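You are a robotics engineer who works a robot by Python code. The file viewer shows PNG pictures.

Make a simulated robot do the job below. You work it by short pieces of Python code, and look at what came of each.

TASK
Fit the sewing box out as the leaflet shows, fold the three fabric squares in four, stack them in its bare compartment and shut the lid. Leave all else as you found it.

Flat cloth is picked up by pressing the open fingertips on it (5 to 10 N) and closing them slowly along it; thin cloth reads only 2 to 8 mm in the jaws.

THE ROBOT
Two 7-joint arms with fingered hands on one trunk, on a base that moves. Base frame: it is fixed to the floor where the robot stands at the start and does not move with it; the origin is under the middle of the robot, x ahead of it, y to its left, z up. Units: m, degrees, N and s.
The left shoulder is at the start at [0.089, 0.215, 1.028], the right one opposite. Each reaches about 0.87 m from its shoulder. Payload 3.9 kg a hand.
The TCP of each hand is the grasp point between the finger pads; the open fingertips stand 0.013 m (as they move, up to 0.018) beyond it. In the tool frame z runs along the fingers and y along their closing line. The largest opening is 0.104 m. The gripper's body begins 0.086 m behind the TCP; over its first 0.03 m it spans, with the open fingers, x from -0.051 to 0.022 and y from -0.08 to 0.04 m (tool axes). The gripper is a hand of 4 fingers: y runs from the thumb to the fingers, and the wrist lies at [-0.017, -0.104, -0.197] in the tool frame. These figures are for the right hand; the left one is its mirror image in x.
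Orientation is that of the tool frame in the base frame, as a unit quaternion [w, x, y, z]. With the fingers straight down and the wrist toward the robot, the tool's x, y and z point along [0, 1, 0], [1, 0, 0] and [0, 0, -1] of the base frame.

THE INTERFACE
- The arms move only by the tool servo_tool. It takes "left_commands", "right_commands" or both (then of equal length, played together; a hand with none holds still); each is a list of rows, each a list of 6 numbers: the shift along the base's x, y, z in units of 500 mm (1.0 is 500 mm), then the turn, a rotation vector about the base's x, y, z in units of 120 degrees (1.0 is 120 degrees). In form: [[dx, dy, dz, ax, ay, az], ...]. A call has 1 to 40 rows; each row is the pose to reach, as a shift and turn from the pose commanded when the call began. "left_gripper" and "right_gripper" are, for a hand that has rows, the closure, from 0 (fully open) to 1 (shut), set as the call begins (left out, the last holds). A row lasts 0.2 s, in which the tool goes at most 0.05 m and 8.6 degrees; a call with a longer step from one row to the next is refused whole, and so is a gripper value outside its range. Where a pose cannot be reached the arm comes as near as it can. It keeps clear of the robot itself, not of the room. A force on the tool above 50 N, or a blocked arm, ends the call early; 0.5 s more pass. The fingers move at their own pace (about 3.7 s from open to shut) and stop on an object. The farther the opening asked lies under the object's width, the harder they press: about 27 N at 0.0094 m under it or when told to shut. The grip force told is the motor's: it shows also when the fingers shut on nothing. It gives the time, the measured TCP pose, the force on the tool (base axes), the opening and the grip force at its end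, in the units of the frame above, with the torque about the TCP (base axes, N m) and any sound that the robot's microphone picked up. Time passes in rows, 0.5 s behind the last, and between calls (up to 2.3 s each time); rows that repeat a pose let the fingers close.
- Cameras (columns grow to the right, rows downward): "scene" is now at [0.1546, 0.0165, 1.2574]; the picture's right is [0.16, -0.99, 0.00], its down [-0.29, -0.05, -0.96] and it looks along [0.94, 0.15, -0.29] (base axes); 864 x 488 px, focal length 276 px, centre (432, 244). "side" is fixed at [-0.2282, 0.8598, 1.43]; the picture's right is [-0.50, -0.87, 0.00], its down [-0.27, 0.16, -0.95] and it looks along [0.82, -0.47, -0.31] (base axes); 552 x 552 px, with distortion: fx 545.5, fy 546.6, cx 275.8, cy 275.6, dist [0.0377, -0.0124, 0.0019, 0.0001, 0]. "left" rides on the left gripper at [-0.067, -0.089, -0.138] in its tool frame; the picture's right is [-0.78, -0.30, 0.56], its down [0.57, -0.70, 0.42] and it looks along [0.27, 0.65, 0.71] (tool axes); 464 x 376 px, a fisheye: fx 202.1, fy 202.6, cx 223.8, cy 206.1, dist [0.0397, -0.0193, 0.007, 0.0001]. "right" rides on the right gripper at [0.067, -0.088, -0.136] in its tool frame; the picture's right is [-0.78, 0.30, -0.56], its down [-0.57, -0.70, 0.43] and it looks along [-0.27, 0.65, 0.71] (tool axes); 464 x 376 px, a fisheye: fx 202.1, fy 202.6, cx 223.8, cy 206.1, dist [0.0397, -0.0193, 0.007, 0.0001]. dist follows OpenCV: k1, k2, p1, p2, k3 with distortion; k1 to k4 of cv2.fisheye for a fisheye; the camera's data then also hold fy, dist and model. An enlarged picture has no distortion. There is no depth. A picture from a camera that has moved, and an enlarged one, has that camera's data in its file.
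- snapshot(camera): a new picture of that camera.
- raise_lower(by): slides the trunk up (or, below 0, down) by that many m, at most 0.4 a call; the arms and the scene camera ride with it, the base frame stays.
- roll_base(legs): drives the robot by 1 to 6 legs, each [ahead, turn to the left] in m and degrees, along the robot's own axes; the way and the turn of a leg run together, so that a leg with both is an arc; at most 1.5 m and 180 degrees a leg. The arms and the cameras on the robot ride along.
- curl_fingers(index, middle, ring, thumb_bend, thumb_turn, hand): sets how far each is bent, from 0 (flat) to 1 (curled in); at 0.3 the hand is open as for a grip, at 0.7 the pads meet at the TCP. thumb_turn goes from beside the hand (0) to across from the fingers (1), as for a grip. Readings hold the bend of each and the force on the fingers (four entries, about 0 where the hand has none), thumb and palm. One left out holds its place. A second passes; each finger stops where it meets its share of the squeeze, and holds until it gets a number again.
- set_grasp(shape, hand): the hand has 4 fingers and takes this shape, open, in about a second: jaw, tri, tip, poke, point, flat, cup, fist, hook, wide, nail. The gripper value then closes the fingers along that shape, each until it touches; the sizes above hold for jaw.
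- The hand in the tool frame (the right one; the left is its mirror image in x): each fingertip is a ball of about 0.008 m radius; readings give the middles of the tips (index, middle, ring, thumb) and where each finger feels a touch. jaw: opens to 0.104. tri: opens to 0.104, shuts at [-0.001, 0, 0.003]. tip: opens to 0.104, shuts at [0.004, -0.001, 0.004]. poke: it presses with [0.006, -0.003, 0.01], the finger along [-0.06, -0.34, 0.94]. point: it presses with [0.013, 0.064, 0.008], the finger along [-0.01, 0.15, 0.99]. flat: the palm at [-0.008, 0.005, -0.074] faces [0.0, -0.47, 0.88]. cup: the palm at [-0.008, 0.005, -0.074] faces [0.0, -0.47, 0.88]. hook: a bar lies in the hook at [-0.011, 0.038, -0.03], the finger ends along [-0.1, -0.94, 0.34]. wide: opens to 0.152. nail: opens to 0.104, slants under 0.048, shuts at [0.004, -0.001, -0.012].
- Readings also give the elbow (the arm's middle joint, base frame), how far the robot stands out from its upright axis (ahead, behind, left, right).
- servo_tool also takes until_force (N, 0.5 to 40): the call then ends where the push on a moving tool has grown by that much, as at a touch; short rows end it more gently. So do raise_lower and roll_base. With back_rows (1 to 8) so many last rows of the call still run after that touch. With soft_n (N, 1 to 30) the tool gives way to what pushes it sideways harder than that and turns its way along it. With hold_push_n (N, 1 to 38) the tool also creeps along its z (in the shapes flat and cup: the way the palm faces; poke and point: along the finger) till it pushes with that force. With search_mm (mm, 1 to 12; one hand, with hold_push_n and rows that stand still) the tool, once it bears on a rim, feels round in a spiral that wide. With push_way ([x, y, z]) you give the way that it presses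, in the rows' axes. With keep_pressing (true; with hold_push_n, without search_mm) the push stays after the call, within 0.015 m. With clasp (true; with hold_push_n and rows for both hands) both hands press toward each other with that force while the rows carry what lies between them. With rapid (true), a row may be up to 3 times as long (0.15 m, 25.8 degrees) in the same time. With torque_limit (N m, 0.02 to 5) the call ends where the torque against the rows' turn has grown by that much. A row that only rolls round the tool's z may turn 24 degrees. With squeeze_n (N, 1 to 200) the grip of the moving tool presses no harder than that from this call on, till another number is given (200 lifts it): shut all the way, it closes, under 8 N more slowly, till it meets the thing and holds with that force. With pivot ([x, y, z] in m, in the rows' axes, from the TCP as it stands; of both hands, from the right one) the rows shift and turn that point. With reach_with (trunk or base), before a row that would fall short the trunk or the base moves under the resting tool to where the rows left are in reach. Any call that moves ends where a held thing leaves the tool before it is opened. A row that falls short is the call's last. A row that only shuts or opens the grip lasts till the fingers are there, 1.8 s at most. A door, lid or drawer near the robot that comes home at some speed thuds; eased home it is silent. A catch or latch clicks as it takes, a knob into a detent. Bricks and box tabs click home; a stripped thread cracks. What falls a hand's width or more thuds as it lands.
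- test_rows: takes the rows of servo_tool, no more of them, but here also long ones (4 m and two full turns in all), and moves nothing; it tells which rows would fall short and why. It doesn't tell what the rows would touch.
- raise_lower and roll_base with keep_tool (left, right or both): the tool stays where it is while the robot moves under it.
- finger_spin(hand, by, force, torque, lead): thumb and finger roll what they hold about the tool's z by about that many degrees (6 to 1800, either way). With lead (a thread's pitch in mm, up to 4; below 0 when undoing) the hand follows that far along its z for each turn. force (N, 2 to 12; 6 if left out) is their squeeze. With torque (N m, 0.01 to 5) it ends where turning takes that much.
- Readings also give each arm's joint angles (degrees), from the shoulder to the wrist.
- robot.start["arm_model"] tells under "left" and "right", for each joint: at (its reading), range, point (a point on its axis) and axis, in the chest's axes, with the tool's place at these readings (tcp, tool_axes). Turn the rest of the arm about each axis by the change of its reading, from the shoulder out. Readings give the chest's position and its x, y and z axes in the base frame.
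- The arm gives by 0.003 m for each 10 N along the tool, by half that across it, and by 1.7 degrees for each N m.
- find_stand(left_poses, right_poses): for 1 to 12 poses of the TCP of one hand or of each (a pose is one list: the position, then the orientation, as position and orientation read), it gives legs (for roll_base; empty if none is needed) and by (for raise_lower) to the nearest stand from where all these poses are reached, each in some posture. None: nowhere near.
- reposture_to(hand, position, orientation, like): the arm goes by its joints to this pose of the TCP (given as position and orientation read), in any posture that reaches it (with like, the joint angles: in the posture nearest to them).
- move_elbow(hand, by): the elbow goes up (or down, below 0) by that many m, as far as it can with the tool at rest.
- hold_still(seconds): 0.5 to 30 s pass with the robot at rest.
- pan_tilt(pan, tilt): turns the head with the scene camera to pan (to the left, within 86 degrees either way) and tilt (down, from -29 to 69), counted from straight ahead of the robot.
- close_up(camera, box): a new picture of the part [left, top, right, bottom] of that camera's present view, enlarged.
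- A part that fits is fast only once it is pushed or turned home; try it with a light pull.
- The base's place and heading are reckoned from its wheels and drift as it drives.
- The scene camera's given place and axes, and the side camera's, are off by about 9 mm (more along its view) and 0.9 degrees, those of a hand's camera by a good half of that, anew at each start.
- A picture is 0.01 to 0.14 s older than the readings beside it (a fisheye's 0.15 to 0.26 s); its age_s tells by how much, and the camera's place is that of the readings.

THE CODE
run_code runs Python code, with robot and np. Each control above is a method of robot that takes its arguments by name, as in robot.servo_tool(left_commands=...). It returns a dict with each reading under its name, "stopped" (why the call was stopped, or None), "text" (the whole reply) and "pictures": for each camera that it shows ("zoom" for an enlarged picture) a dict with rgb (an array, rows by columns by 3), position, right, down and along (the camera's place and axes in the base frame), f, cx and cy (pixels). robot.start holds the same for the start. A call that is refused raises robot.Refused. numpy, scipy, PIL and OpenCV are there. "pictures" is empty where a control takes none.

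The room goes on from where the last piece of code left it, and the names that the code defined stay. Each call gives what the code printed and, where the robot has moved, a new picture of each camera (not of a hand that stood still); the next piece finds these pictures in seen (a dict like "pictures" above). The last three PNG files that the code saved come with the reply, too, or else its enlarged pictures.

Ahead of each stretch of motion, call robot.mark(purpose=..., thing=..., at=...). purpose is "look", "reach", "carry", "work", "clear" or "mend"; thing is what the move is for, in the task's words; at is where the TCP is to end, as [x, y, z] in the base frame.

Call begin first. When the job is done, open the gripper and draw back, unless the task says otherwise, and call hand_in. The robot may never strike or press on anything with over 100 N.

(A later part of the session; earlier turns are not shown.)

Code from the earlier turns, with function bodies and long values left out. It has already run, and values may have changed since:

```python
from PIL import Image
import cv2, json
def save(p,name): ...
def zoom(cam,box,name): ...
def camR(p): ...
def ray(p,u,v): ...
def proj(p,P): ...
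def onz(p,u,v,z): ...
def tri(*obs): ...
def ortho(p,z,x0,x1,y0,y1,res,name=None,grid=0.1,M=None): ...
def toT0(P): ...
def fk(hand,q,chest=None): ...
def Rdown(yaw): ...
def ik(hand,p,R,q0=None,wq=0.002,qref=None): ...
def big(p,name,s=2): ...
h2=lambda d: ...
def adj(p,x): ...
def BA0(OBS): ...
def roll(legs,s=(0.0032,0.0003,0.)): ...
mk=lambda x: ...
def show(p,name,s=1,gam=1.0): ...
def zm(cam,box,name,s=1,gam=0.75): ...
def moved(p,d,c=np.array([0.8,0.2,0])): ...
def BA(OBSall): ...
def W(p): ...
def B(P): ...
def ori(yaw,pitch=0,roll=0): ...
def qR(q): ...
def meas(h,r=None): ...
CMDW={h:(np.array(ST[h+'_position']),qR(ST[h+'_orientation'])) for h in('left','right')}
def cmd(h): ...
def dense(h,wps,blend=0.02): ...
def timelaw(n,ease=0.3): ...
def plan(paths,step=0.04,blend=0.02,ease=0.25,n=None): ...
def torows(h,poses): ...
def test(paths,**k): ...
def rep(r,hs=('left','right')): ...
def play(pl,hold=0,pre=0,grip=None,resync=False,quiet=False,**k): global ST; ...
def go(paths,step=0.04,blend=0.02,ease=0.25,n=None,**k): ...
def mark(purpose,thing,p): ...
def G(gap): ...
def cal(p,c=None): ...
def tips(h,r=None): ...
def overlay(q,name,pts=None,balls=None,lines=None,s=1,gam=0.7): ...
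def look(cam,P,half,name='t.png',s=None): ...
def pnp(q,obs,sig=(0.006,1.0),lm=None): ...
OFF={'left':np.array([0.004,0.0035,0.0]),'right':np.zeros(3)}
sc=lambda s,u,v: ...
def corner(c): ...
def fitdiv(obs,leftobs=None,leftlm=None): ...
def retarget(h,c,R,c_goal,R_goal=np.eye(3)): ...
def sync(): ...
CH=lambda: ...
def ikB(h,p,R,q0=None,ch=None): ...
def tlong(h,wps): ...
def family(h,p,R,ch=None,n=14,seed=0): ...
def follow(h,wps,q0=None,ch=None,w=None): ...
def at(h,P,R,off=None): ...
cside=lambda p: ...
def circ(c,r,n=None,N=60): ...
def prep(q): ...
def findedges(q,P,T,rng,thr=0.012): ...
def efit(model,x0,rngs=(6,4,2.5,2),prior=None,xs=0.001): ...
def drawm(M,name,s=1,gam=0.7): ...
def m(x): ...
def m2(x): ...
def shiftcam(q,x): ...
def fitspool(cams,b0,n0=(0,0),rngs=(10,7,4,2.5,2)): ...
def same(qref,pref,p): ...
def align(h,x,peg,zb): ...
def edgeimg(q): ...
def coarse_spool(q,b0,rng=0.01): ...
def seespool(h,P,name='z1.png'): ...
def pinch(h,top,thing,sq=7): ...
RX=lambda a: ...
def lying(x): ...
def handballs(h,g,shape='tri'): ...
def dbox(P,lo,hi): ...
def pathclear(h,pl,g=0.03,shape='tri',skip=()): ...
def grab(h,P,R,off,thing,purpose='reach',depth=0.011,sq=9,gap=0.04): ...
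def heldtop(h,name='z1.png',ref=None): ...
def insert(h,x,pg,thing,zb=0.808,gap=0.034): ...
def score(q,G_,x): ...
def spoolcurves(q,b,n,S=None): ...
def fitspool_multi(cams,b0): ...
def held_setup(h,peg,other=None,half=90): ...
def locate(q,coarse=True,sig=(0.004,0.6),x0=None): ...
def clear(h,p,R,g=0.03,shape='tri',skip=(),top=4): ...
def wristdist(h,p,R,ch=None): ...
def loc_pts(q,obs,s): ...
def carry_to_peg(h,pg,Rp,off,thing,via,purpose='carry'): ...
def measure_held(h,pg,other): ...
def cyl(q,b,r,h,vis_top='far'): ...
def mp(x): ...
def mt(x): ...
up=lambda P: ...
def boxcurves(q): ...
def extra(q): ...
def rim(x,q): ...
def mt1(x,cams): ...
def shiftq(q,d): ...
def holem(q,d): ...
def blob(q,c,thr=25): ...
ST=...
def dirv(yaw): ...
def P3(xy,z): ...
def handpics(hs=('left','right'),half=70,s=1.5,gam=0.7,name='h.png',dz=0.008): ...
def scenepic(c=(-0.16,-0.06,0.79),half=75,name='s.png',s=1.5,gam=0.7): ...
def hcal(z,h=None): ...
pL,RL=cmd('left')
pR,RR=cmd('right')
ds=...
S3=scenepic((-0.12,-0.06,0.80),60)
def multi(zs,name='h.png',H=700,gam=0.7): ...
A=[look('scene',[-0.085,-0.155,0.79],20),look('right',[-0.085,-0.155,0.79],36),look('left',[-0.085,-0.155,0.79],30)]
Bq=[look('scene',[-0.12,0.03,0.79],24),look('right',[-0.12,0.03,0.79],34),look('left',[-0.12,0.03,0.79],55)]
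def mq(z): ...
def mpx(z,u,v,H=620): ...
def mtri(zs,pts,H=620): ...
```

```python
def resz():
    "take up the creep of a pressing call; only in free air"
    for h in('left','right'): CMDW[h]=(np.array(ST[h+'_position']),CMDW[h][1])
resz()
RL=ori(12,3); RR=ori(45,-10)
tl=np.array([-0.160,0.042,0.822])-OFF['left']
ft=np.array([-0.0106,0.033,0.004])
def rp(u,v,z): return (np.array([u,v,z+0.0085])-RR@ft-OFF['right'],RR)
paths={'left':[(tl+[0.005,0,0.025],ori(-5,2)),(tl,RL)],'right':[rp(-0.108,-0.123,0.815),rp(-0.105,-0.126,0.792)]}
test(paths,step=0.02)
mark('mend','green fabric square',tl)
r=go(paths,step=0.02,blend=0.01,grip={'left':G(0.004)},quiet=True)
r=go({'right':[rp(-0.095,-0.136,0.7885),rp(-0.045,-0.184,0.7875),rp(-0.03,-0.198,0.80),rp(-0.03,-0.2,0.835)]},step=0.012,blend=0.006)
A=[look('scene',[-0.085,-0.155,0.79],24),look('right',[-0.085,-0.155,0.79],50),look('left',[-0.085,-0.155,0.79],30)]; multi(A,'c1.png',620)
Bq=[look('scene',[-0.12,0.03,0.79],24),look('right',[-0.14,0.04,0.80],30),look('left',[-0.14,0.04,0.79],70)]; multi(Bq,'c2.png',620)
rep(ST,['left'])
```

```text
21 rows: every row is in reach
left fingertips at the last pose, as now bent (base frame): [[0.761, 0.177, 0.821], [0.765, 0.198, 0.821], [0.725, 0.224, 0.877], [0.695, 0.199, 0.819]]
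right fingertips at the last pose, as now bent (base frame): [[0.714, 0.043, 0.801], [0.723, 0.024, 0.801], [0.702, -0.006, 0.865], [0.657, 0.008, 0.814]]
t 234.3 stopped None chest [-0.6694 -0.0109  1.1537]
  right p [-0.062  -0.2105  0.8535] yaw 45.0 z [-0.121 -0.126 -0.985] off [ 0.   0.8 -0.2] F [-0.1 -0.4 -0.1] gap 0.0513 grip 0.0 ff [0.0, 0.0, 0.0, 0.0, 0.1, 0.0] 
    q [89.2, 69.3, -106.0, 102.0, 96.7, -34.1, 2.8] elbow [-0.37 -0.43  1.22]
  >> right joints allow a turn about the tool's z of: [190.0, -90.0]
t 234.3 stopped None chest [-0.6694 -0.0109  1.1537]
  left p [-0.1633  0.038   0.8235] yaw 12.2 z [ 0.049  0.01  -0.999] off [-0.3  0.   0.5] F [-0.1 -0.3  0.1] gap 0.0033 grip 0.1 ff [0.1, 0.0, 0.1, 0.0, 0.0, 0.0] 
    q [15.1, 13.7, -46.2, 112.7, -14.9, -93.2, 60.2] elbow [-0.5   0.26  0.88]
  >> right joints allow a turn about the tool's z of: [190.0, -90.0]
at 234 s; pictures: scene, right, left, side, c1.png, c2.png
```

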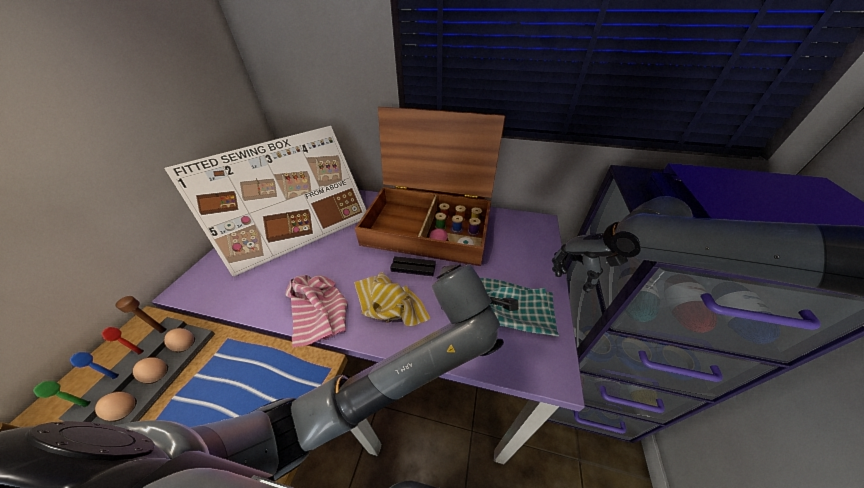

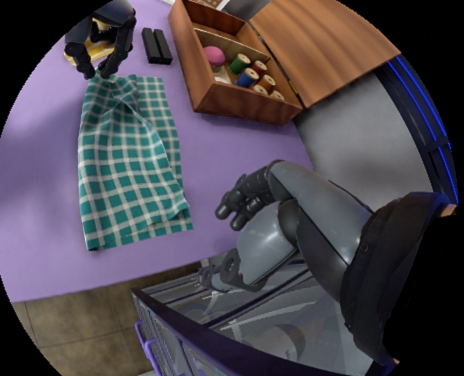

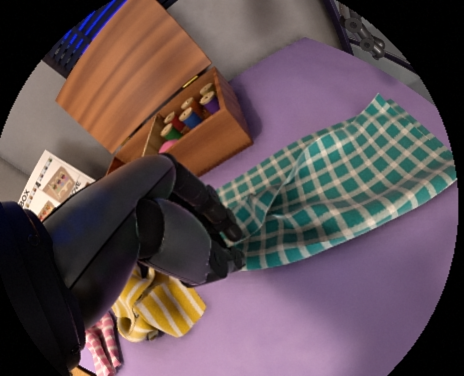

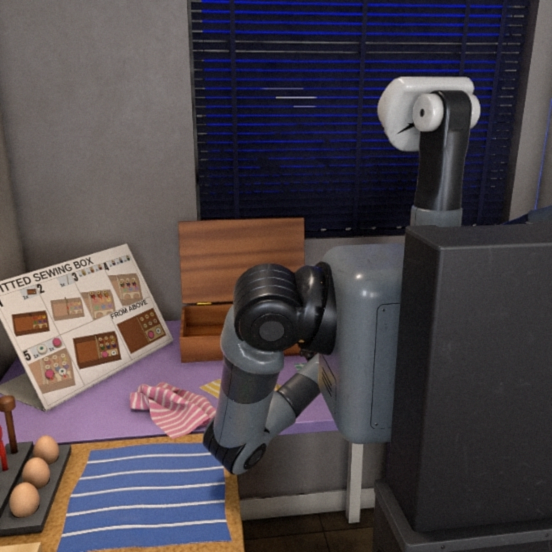

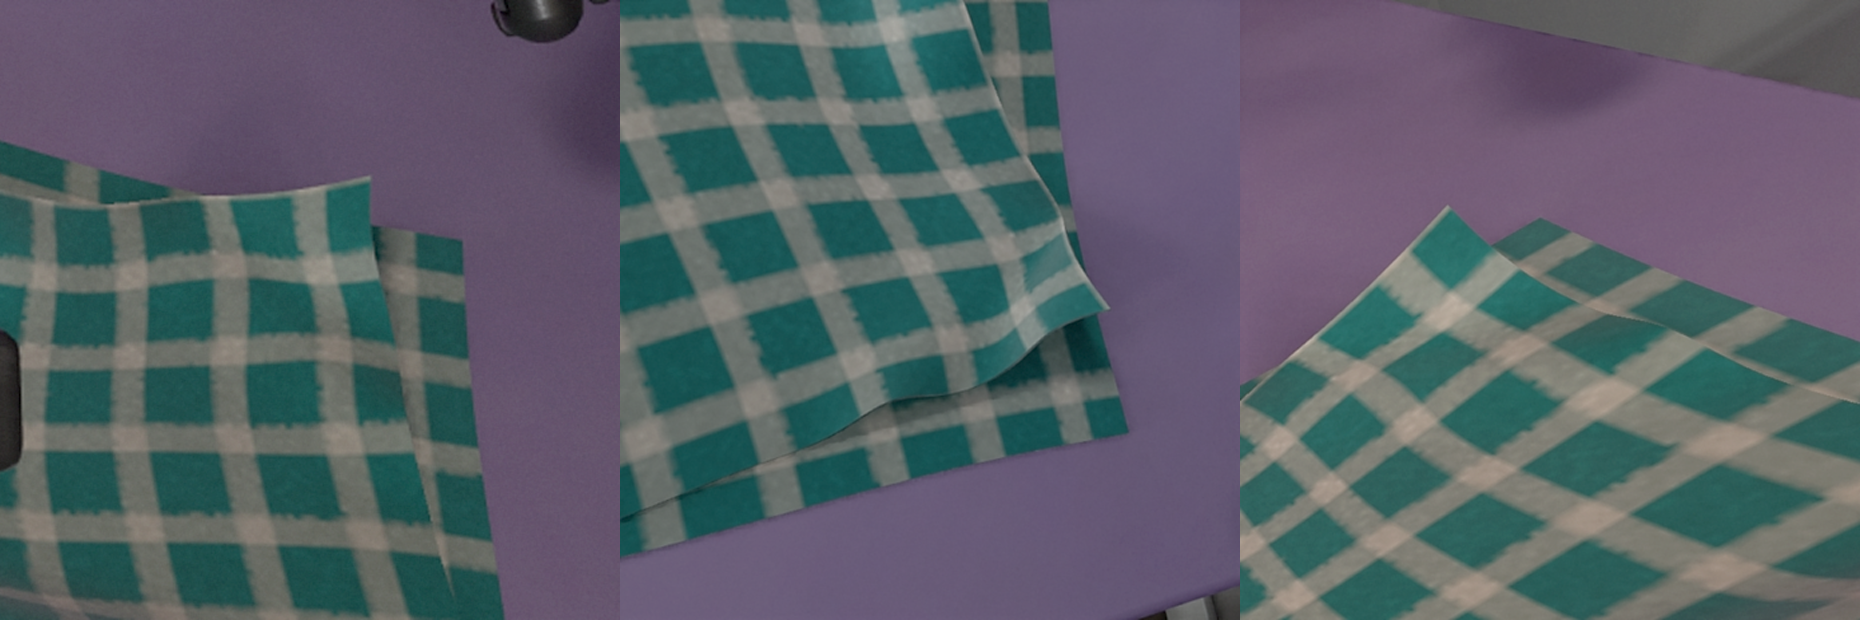

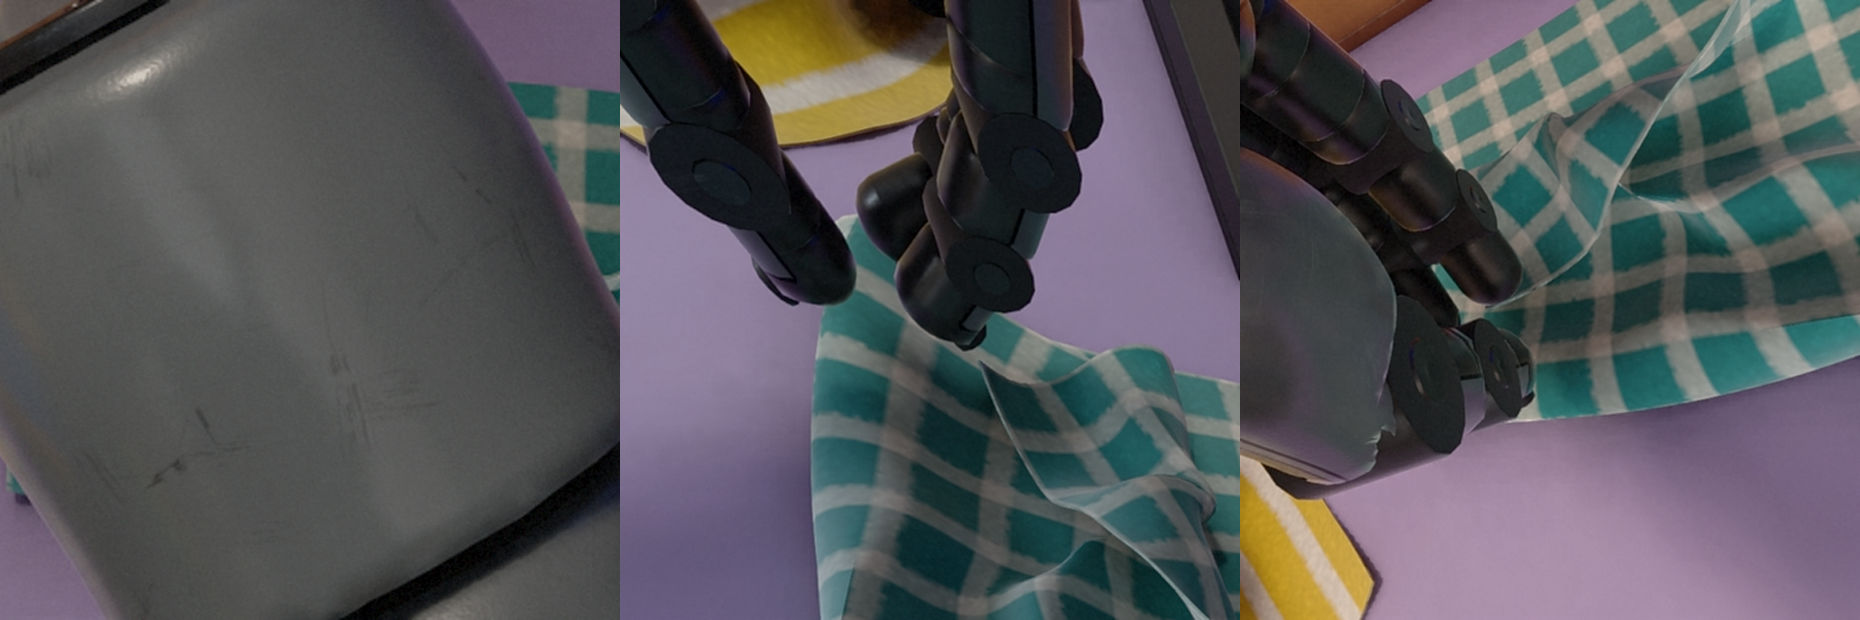

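```python
p,RL=cmd('left'); p=p+[-0.002,0,0]
mark('mend','green fabric square',P3(p+0.046*dirv(12),0.799))
r=play({'left':[(P3(p,z),RL) for z in (0.814,0.807,0.802,0.8005,0.8005)]},hold_push_n=2.5)
p=cmd('left')[0]
r=play({'left':[(p+0.044*a*dirv(12),RL) for a in np.r_[np.linspace(1/16,1,16)]]},grip={'left':G(0.094)},hold_push_n=2.5)
print(tips('left'))
Bq=[look('right',[-0.10,0.04,0.80],40),look('left',[-0.10,0.04,0.79],90)]; multi(Bq,'c2.png',800)
```

```text
t 235.5 stopped None chest [-0.6694 -0.0109  1.1537]
  left p [-0.165   0.0373  0.7963] yaw 12.2 z [ 0.049  0.01  -0.999] off [ 0.  -0.7 -4.2] F [-0.4 -0.5  0.2] gap 0.0033 grip 0.1 ff [0.0, 0.0, 0.1, 0.0, 0.1, 0.0] 
    q [13.2, 14.3, -47.4, 110.1, -16.2, -89.3, 62.0] elbow [-0.51  0.26  0.88]
  >> left joints allow a turn about the tool's z of: [260.0, -40.0]
  resync left was off [-0.0001 -0.0007 -0.0064]
t 239.2 stopped None chest [-0.6697 -0.0109  1.1537]
  left p [-0.1221  0.0465  0.7941] yaw 12.1 z [ 0.048  0.009 -0.999] off [0. 0. 0.] F [-0.7 -0.2  3.4] gap 0.0913 grip 0.1 ff [0.0, 0.0, 0.0, 0.1, 3.4, 0.1] 
    q [17.9, 13.5, -43.4, 103.3, -12.2, -85.8, 60.0] elbow [-0.49  0.26  0.89]
  >> left_touch: [-, -, -, [-0.0029, -0.0594, 0.0095]]
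  >> left joints allow a turn about the tool's z of: [250.0, -50.0]
[[-0.0657  0.047   0.7929]
 [-0.0703  0.0692  0.7929]
 [-0.1376  0.0749  0.8475]
 [-0.1736  0.0355  0.7888]]
at 239 s; pictures: scene, left, side, c2.png
```

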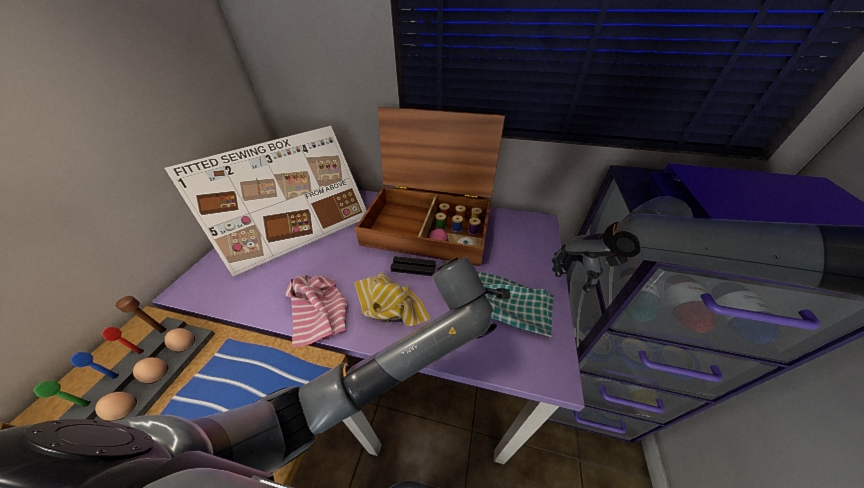

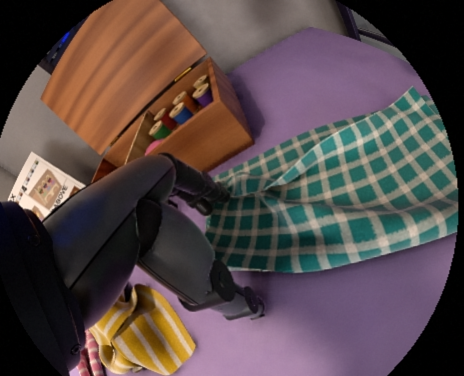

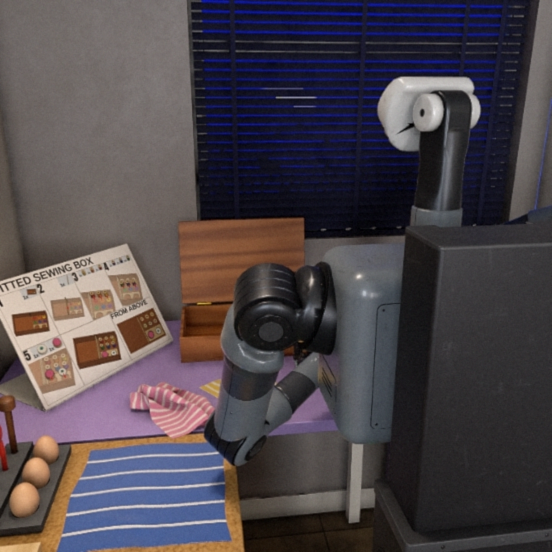

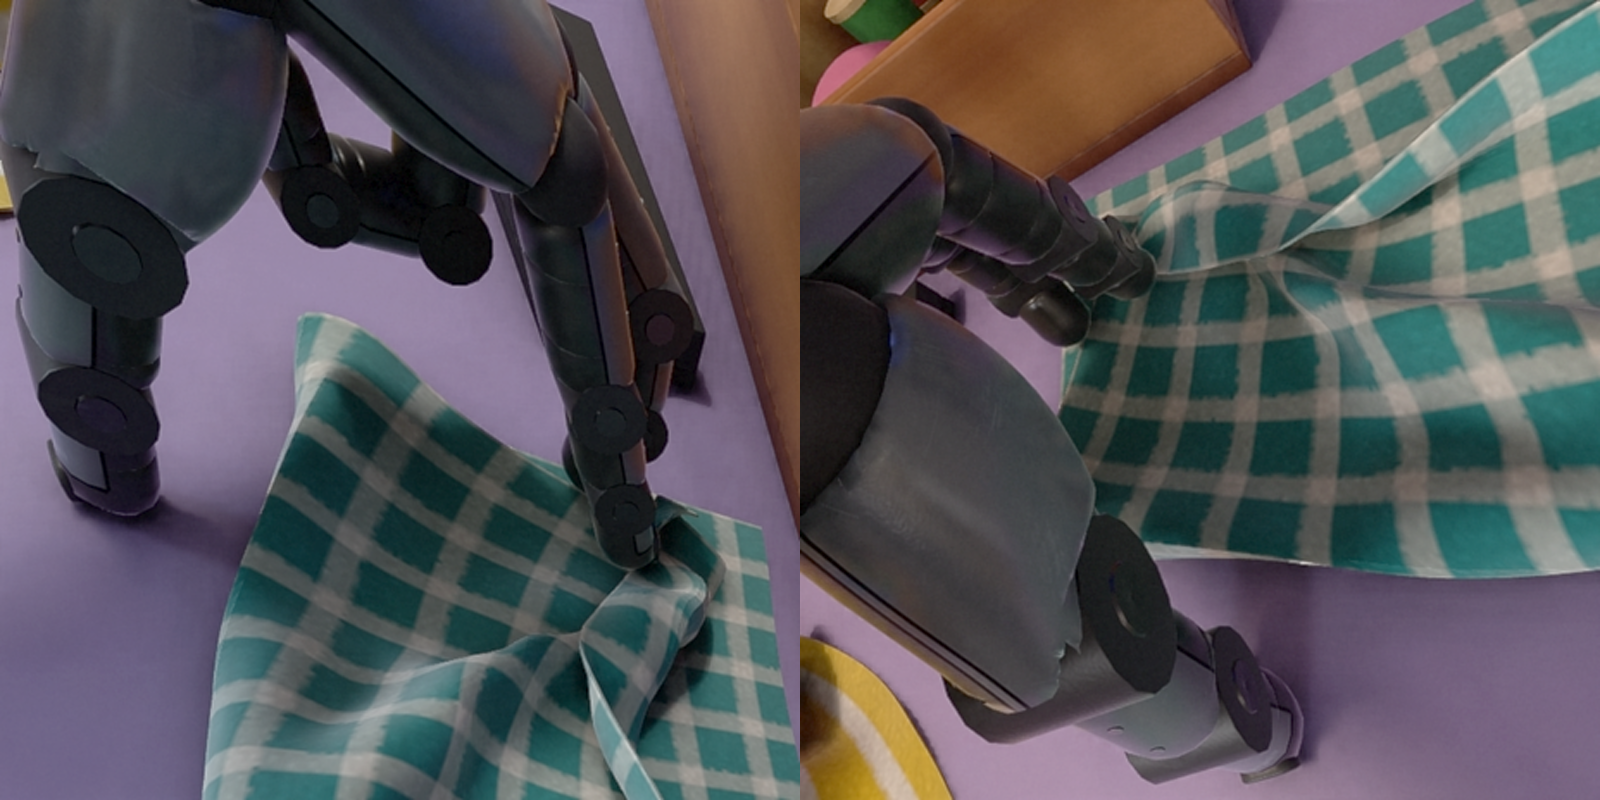

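```python
ZR=look('right',[-0.10,-0.04,0.79],95); ZL=look('left',[-0.10,-0.06,0.79],150)
a=ortho(hcal(ZR),0.787,-0.22,0.03,-0.23,0.13,0.0004,None,grid=0.05); b=ortho(hcal(ZL),0.787,-0.22,0.03,-0.23,0.13,0.0004,None,grid=0.05)
Image.fromarray(np.hstack([a,b])).save('g.png')
Bq=[look('right',[-0.06,0.03,0.795],24),look('left',[-0.06,0.02,0.795],40)]; multi(Bq,'c2.png',800,0.6)
```

```text
at 239 s; pictures: g.png, c2.png
```

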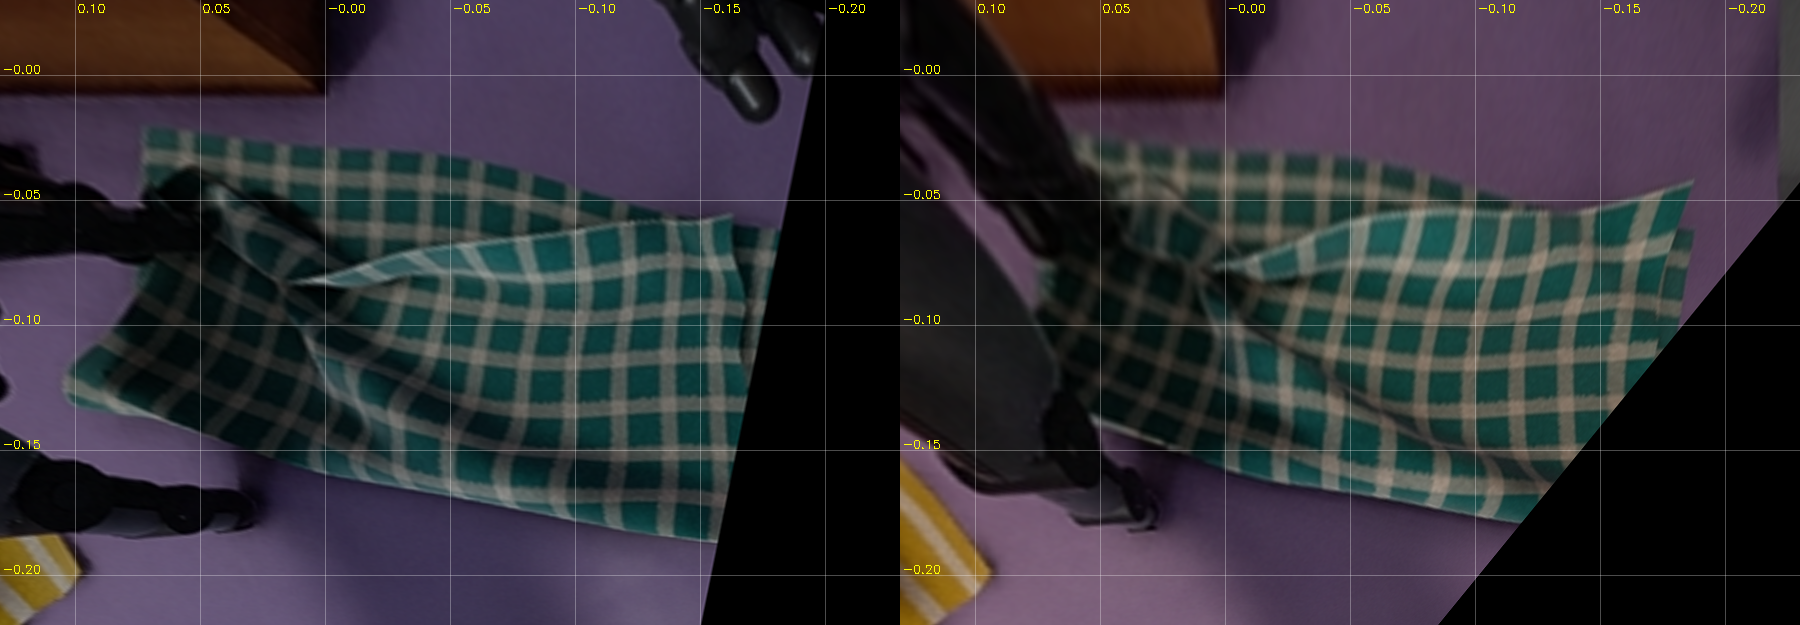

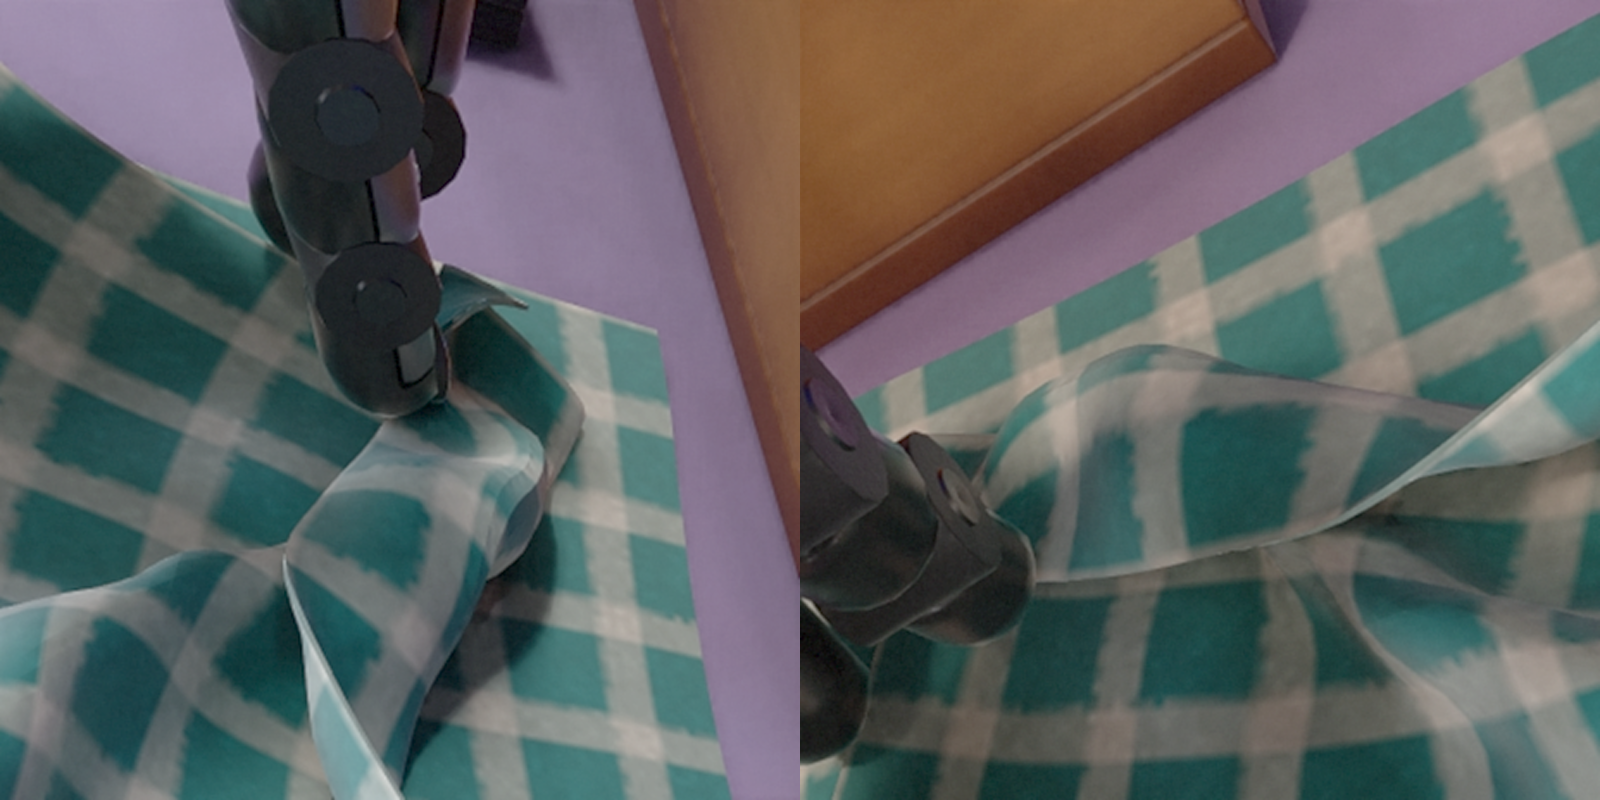

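```python
p,RL=cmd('left')
mark('mend','green fabric square',[-0.10,0.05,0.865])
r=go({'left':[(p+[0.002,0.001,0.006],RL),(p+[0.012,0.003,0.018],RL),(p+[0.014,0.003,0.04],ori(5,2)),(np.array([-0.10,0.05,0.865]),ori(-35))]},step=0.02,blend=0.005,grip={'left':G(0.085)}); resz()
Bq=[look('scene',[-0.075,0.02,0.795],24),look('right',[-0.075,0.02,0.795],30),look('left',[-0.075,0.02,0.795],55)]; multi(Bq,'c2.png',620,0.6)
S3=scenepic((-0.11,-0.05,0.79),50)
```

```text
t 243.3 stopped None chest [-0.6693 -0.0109  1.1537]
  left p [-0.0995  0.0502  0.8639] yaw -34.8 z [-0.004  0.002 -1.   ] off [ 0.5  0.2 -1.1] F [-0.3 -0.4  0. ] gap 0.0851 grip 0.0 ff [0.0, 0.0, 0.0, 0.0, 0.1, 0.0] 
    q [27.3, 24.8, -32.0, 110.3, 30.8, -79.3, 13.2] elbow [-0.44  0.31  0.93]
  >> left joints allow a turn about the tool's z of: [190.0, -90.0]
at 243 s; pictures: scene, left, side, c2.png, s.png
```

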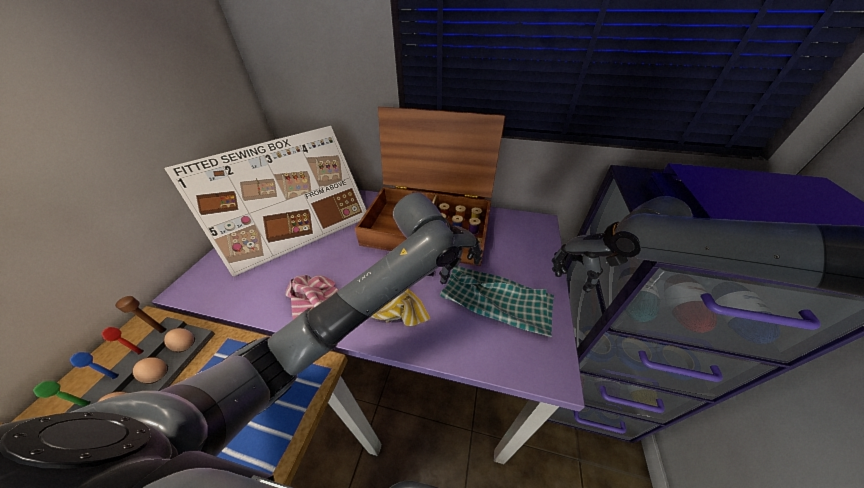

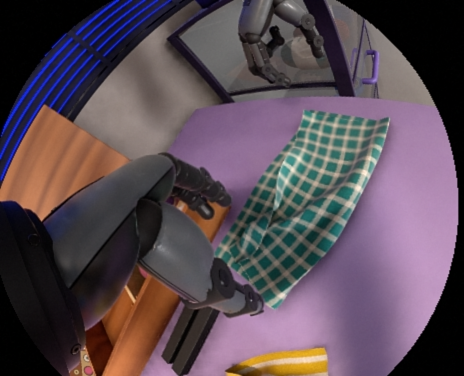

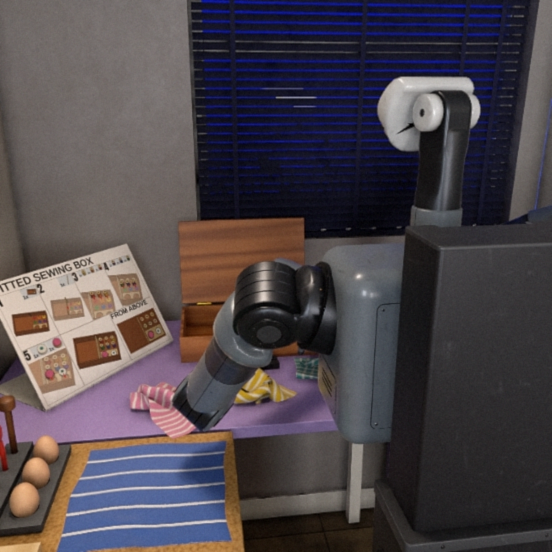

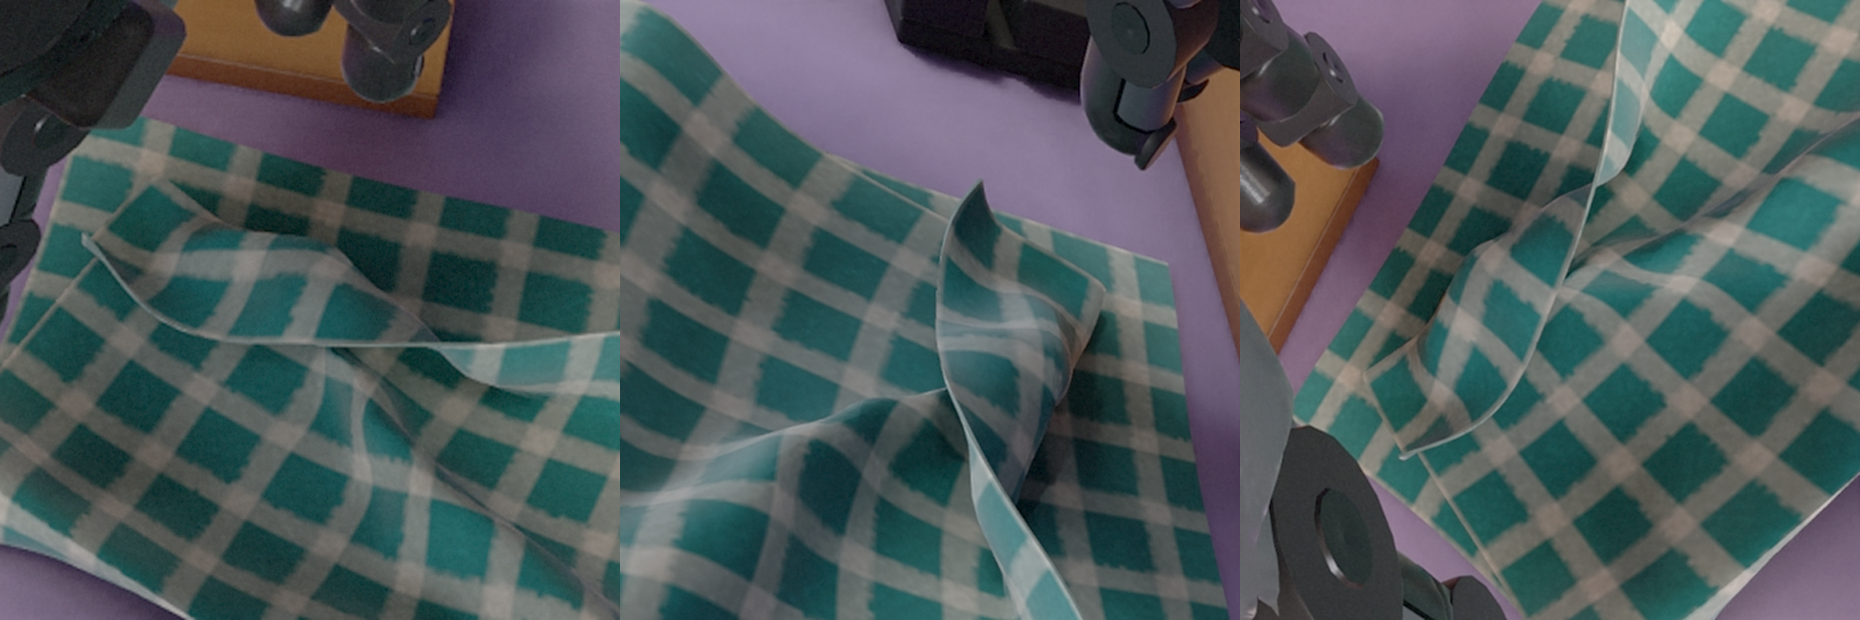

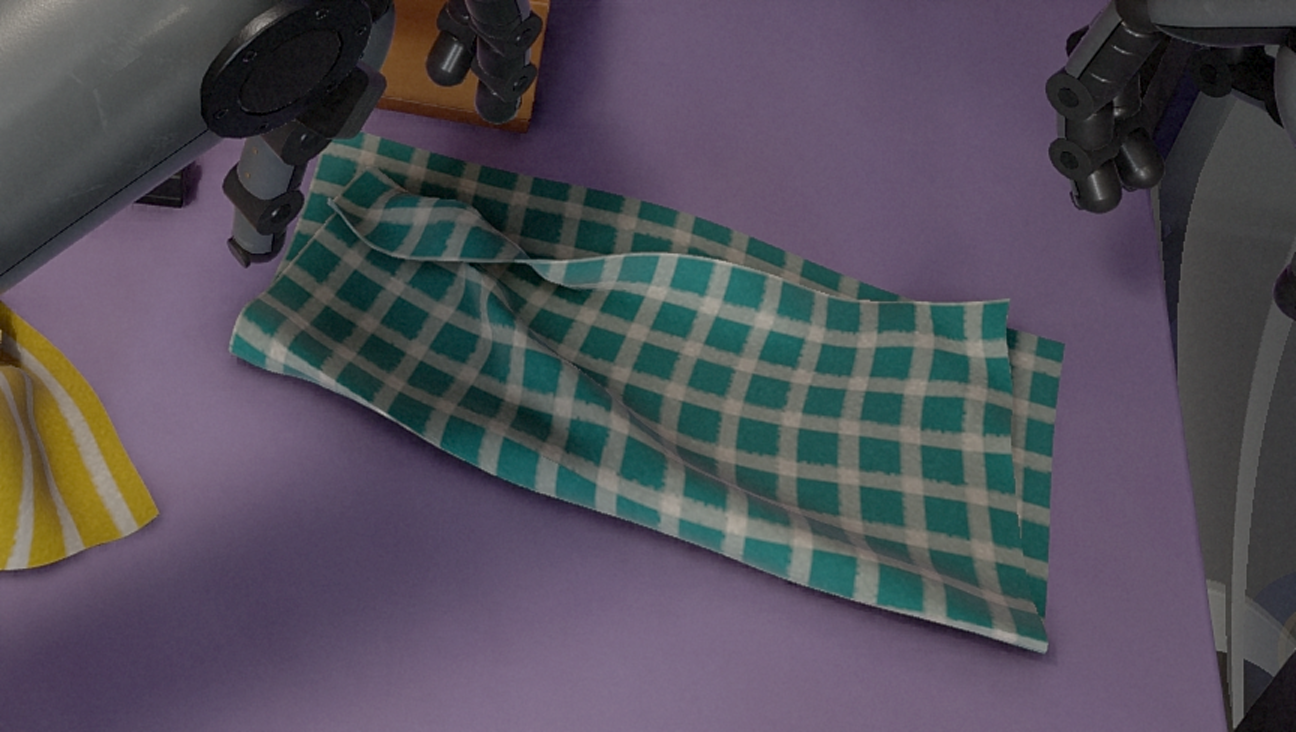

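```python
print('corner',mtri(Bq,[(84,236),(982,180),(1401,458)]))
print('ridge/edge',mtri(Bq,[(335,347),(945,388),(1568,280)]))
print('left edge fold',mtri(Bq,[(160,178),(1105,290),(1363,375)]))
print('BL',mtri(Bq,[None,(1168,263),(1293,418)]), onz(mq(Bq[1]),*mpx(Bq[1],1168,263),0.781), onz(mq(Bq[2]),*mpx(Bq[2],1293,418),0.781))
print('edge bend',mtri(Bq,[(450,347),(972,450),(1597,185)]))
ortho(cal(S3),0.786,-0.22,0.03,-0.23,0.13,0.0004,'g.png',grid=0.05);
```

```text
corner (array([-0.0676,  0.067 ,  0.7969]), array([0.7, 2. , 1.9]))
ridge/edge (array([-0.084 ,  0.0134,  0.7943]), array([1.1, 0.7, 1.7]))
left edge fold (array([-0.0409,  0.0553,  0.7883]), array([0.7, 1.6, 1.5]))
BL (array([-0.0206,  0.0742,  0.7827]), array([2.8, 2.8])) [-0.0163  0.0791  0.781 ] [-0.0228  0.0738  0.781 ]
edge bend (array([-0.0843, -0.0081,  0.8015]), array([0.6, 0.8, 1.4]))
at 243 s; pictures: g.png
```

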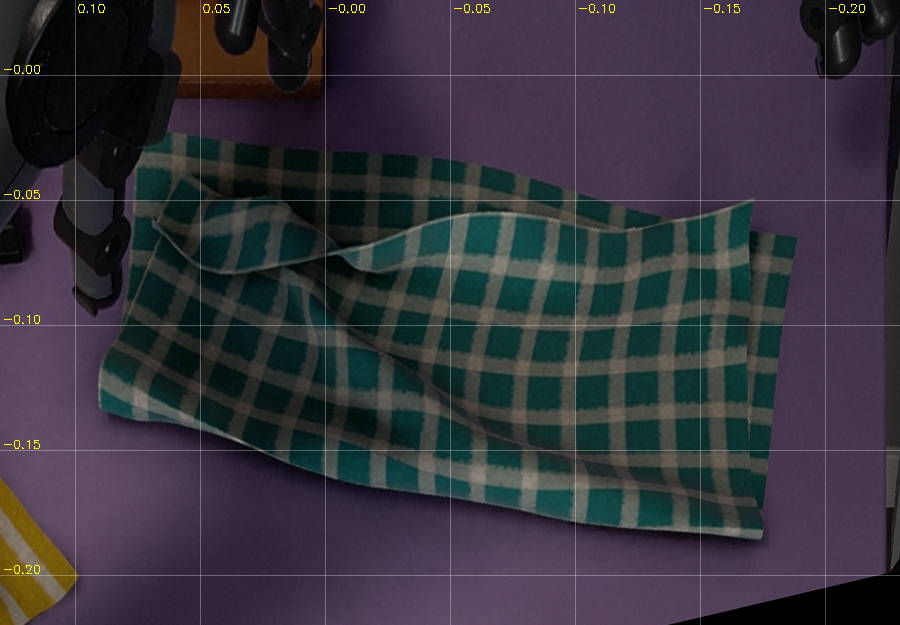

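```python
mark('mend','green fabric square',[-0.17,0.06,0.81])
ST=robot.set_grasp(shape='point',hand='left'); print(ST['left_fingertips'],ST['left_bend'])
ftL=np.array(ST['left_fingertips'][0]); RL=ori(-20,10); OFF['left']=np.array([0.003,0.004,-0.0025])
def lp(u,v,z): return (np.array([u,v,z+0.008])-RL@ftL-OFF['left'],RL)
print((np.array(ST['left_fingertips'])@RL.T))
RR=ori(65,0); tr=np.array([-0.117,-0.10,0.81])-OFF['right']
paths={'left':[lp(-0.112,0.044,0.83),lp(-0.11,0.043,0.80)],'right':[(tr+[0.01,-0.02,0.03],ori(60,-2)),(tr,RR)]}
test(paths,step=0.025); follow('left',paths['left']+[lp(-0.11,0.043,0.785),lp(-0.022,0.012,0.785)]); follow('right',paths['right'])
```

```text
[[-0.0132, 0.0654, 0.0004], [0.0113, -0.0078, -0.0504], [0.0303, -0.0104, -0.0556], [-0.0197, 0.032, -0.0258]] [0.27, 0.96, 0.96, 0.94, 0.84]
[[ 0.0561 -0.0345  0.011 ]
 [-0.0116  0.0162  0.0483]
 [-0.0083  0.0353  0.0529]
 [ 0.0187 -0.0278  0.031 ]]
8 rows: every row is in reach
left fingertips at the last pose, as now bent (base frame): [[0.776, 0.176, 0.811], [0.732, 0.248, 0.848], [0.743, 0.264, 0.852], [0.744, 0.196, 0.831]]
right fingertips at the last pose, as now bent (base frame): [[0.737, 0.081, 0.807], [0.752, 0.067, 0.807], [0.735, 0.025, 0.865], [0.695, 0.028, 0.808]]
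    [-0.11  0.05  0.86] [ 25.  25. -32. 113.  28. -78.  15.] 0.0 elbow [-0.45  0.31  0.92]
    [-0.17  0.07  0.81] [  2.  25. -36. 124.   2. -66.  27.] 0.0 elbow [-0.57  0.32  0.89]
    [-0.09  0.05  0.78] [ 14.  19. -37. 105.   5. -60.  27.] 0.0 elbow [-0.5   0.29  0.89]
    [-0.08  0.04  0.78] [ 16.  18. -37. 102.   5. -60.  27.] 0.0 elbow [-0.49  0.28  0.89]
    [-0.07 -0.2   0.85] [  89.   69. -106.  104.   96.  -32.    2.] 0.0 elbow [-0.37 -0.43  1.22]
    [-0.11 -0.11  0.82] [  85.   65. -106.  111.   88.  -22.    0.] 0.0 elbow [-0.36 -0.42  1.21]
    [-0.12 -0.1   0.81] [  84.   63. -106.  110.   88.  -20.   -2.] 0.0 elbow [-0.35 -0.41  1.2 ]
at 245 s; pictures: scene, left, side
```

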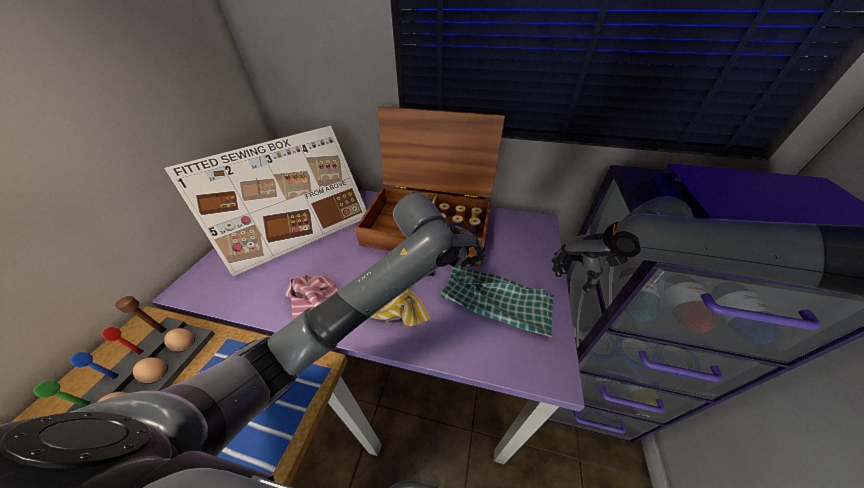

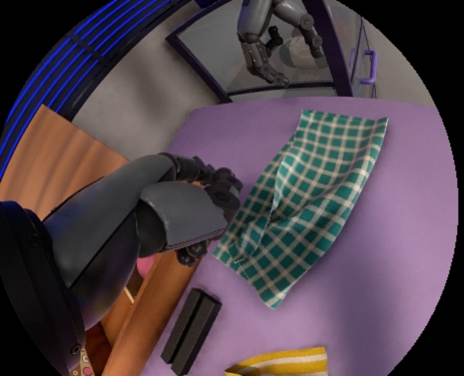

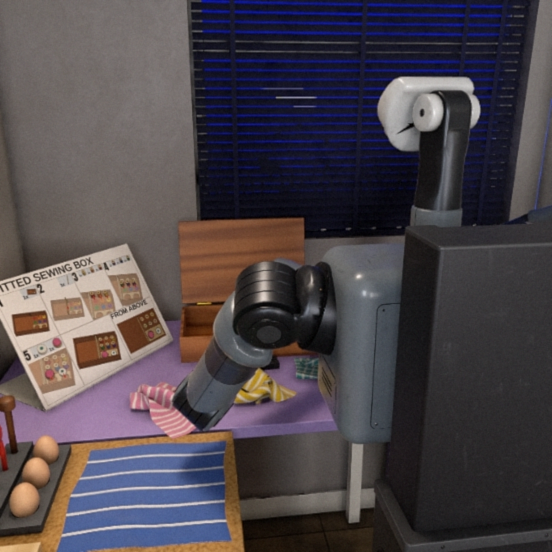

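```python
RL=ori(-20,6)
paths={'left':[lp(-0.112,0.044,0.83),lp(-0.11,0.043,0.795)],'right':[(tr+[0.01,-0.02,0.03],ori(60,-2)),(tr-[0,0,0.006],RR)]}
r=go(paths,step=0.025,quiet=True)
p=cmd('right')[0]
r=play({'right':[(P3(p,z),RR) for z in (0.8,0.798,0.797,0.797,0.797)]},hold_push_n=5,keep_pressing=True)
print(tips('left')[0],tips('right'))
Bq=[look('right',[-0.085,0.03,0.795],40),look('left',[-0.085,0.03,0.795],55)]; multi(Bq,'c2.png',800,0.6)
```

```text
t 248.3 stopped None chest [-0.67   -0.0106  1.1533]
  right p [-0.1186 -0.0963  0.7938] yaw 65.0 z [ 0.002 -0.002 -1.   ] off [ 0.4 -0.  -3.2] F [-0.6  0.5  4.1] gap 0.0517 grip 0.0 ff [0.0, 0.0, 0.0, 0.0, 0.0, 0.0] 
    q [83.0, 61.6, -107.7, 108.7, 86.3, -17.9, -1.4] elbow [-0.35 -0.41  1.19]
  >> left_mean force: [-0.35, -0.41, 0.01]
  >> right_mean force: [-0.82, 0.77, 5.97]
  >> right_still pressing with: 5
  >> right joints allow a turn about the tool's z of: [0.0, 0.0]
[-0.1154  0.0407  0.8055] [[-0.1139 -0.0629  0.7892]
 [-0.0936 -0.0711  0.7911]
 [-0.0949 -0.1156  0.8476]
 [-0.1329 -0.1272  0.7908]]
at 248 s; pictures: scene, right, left, side, c2.png
```

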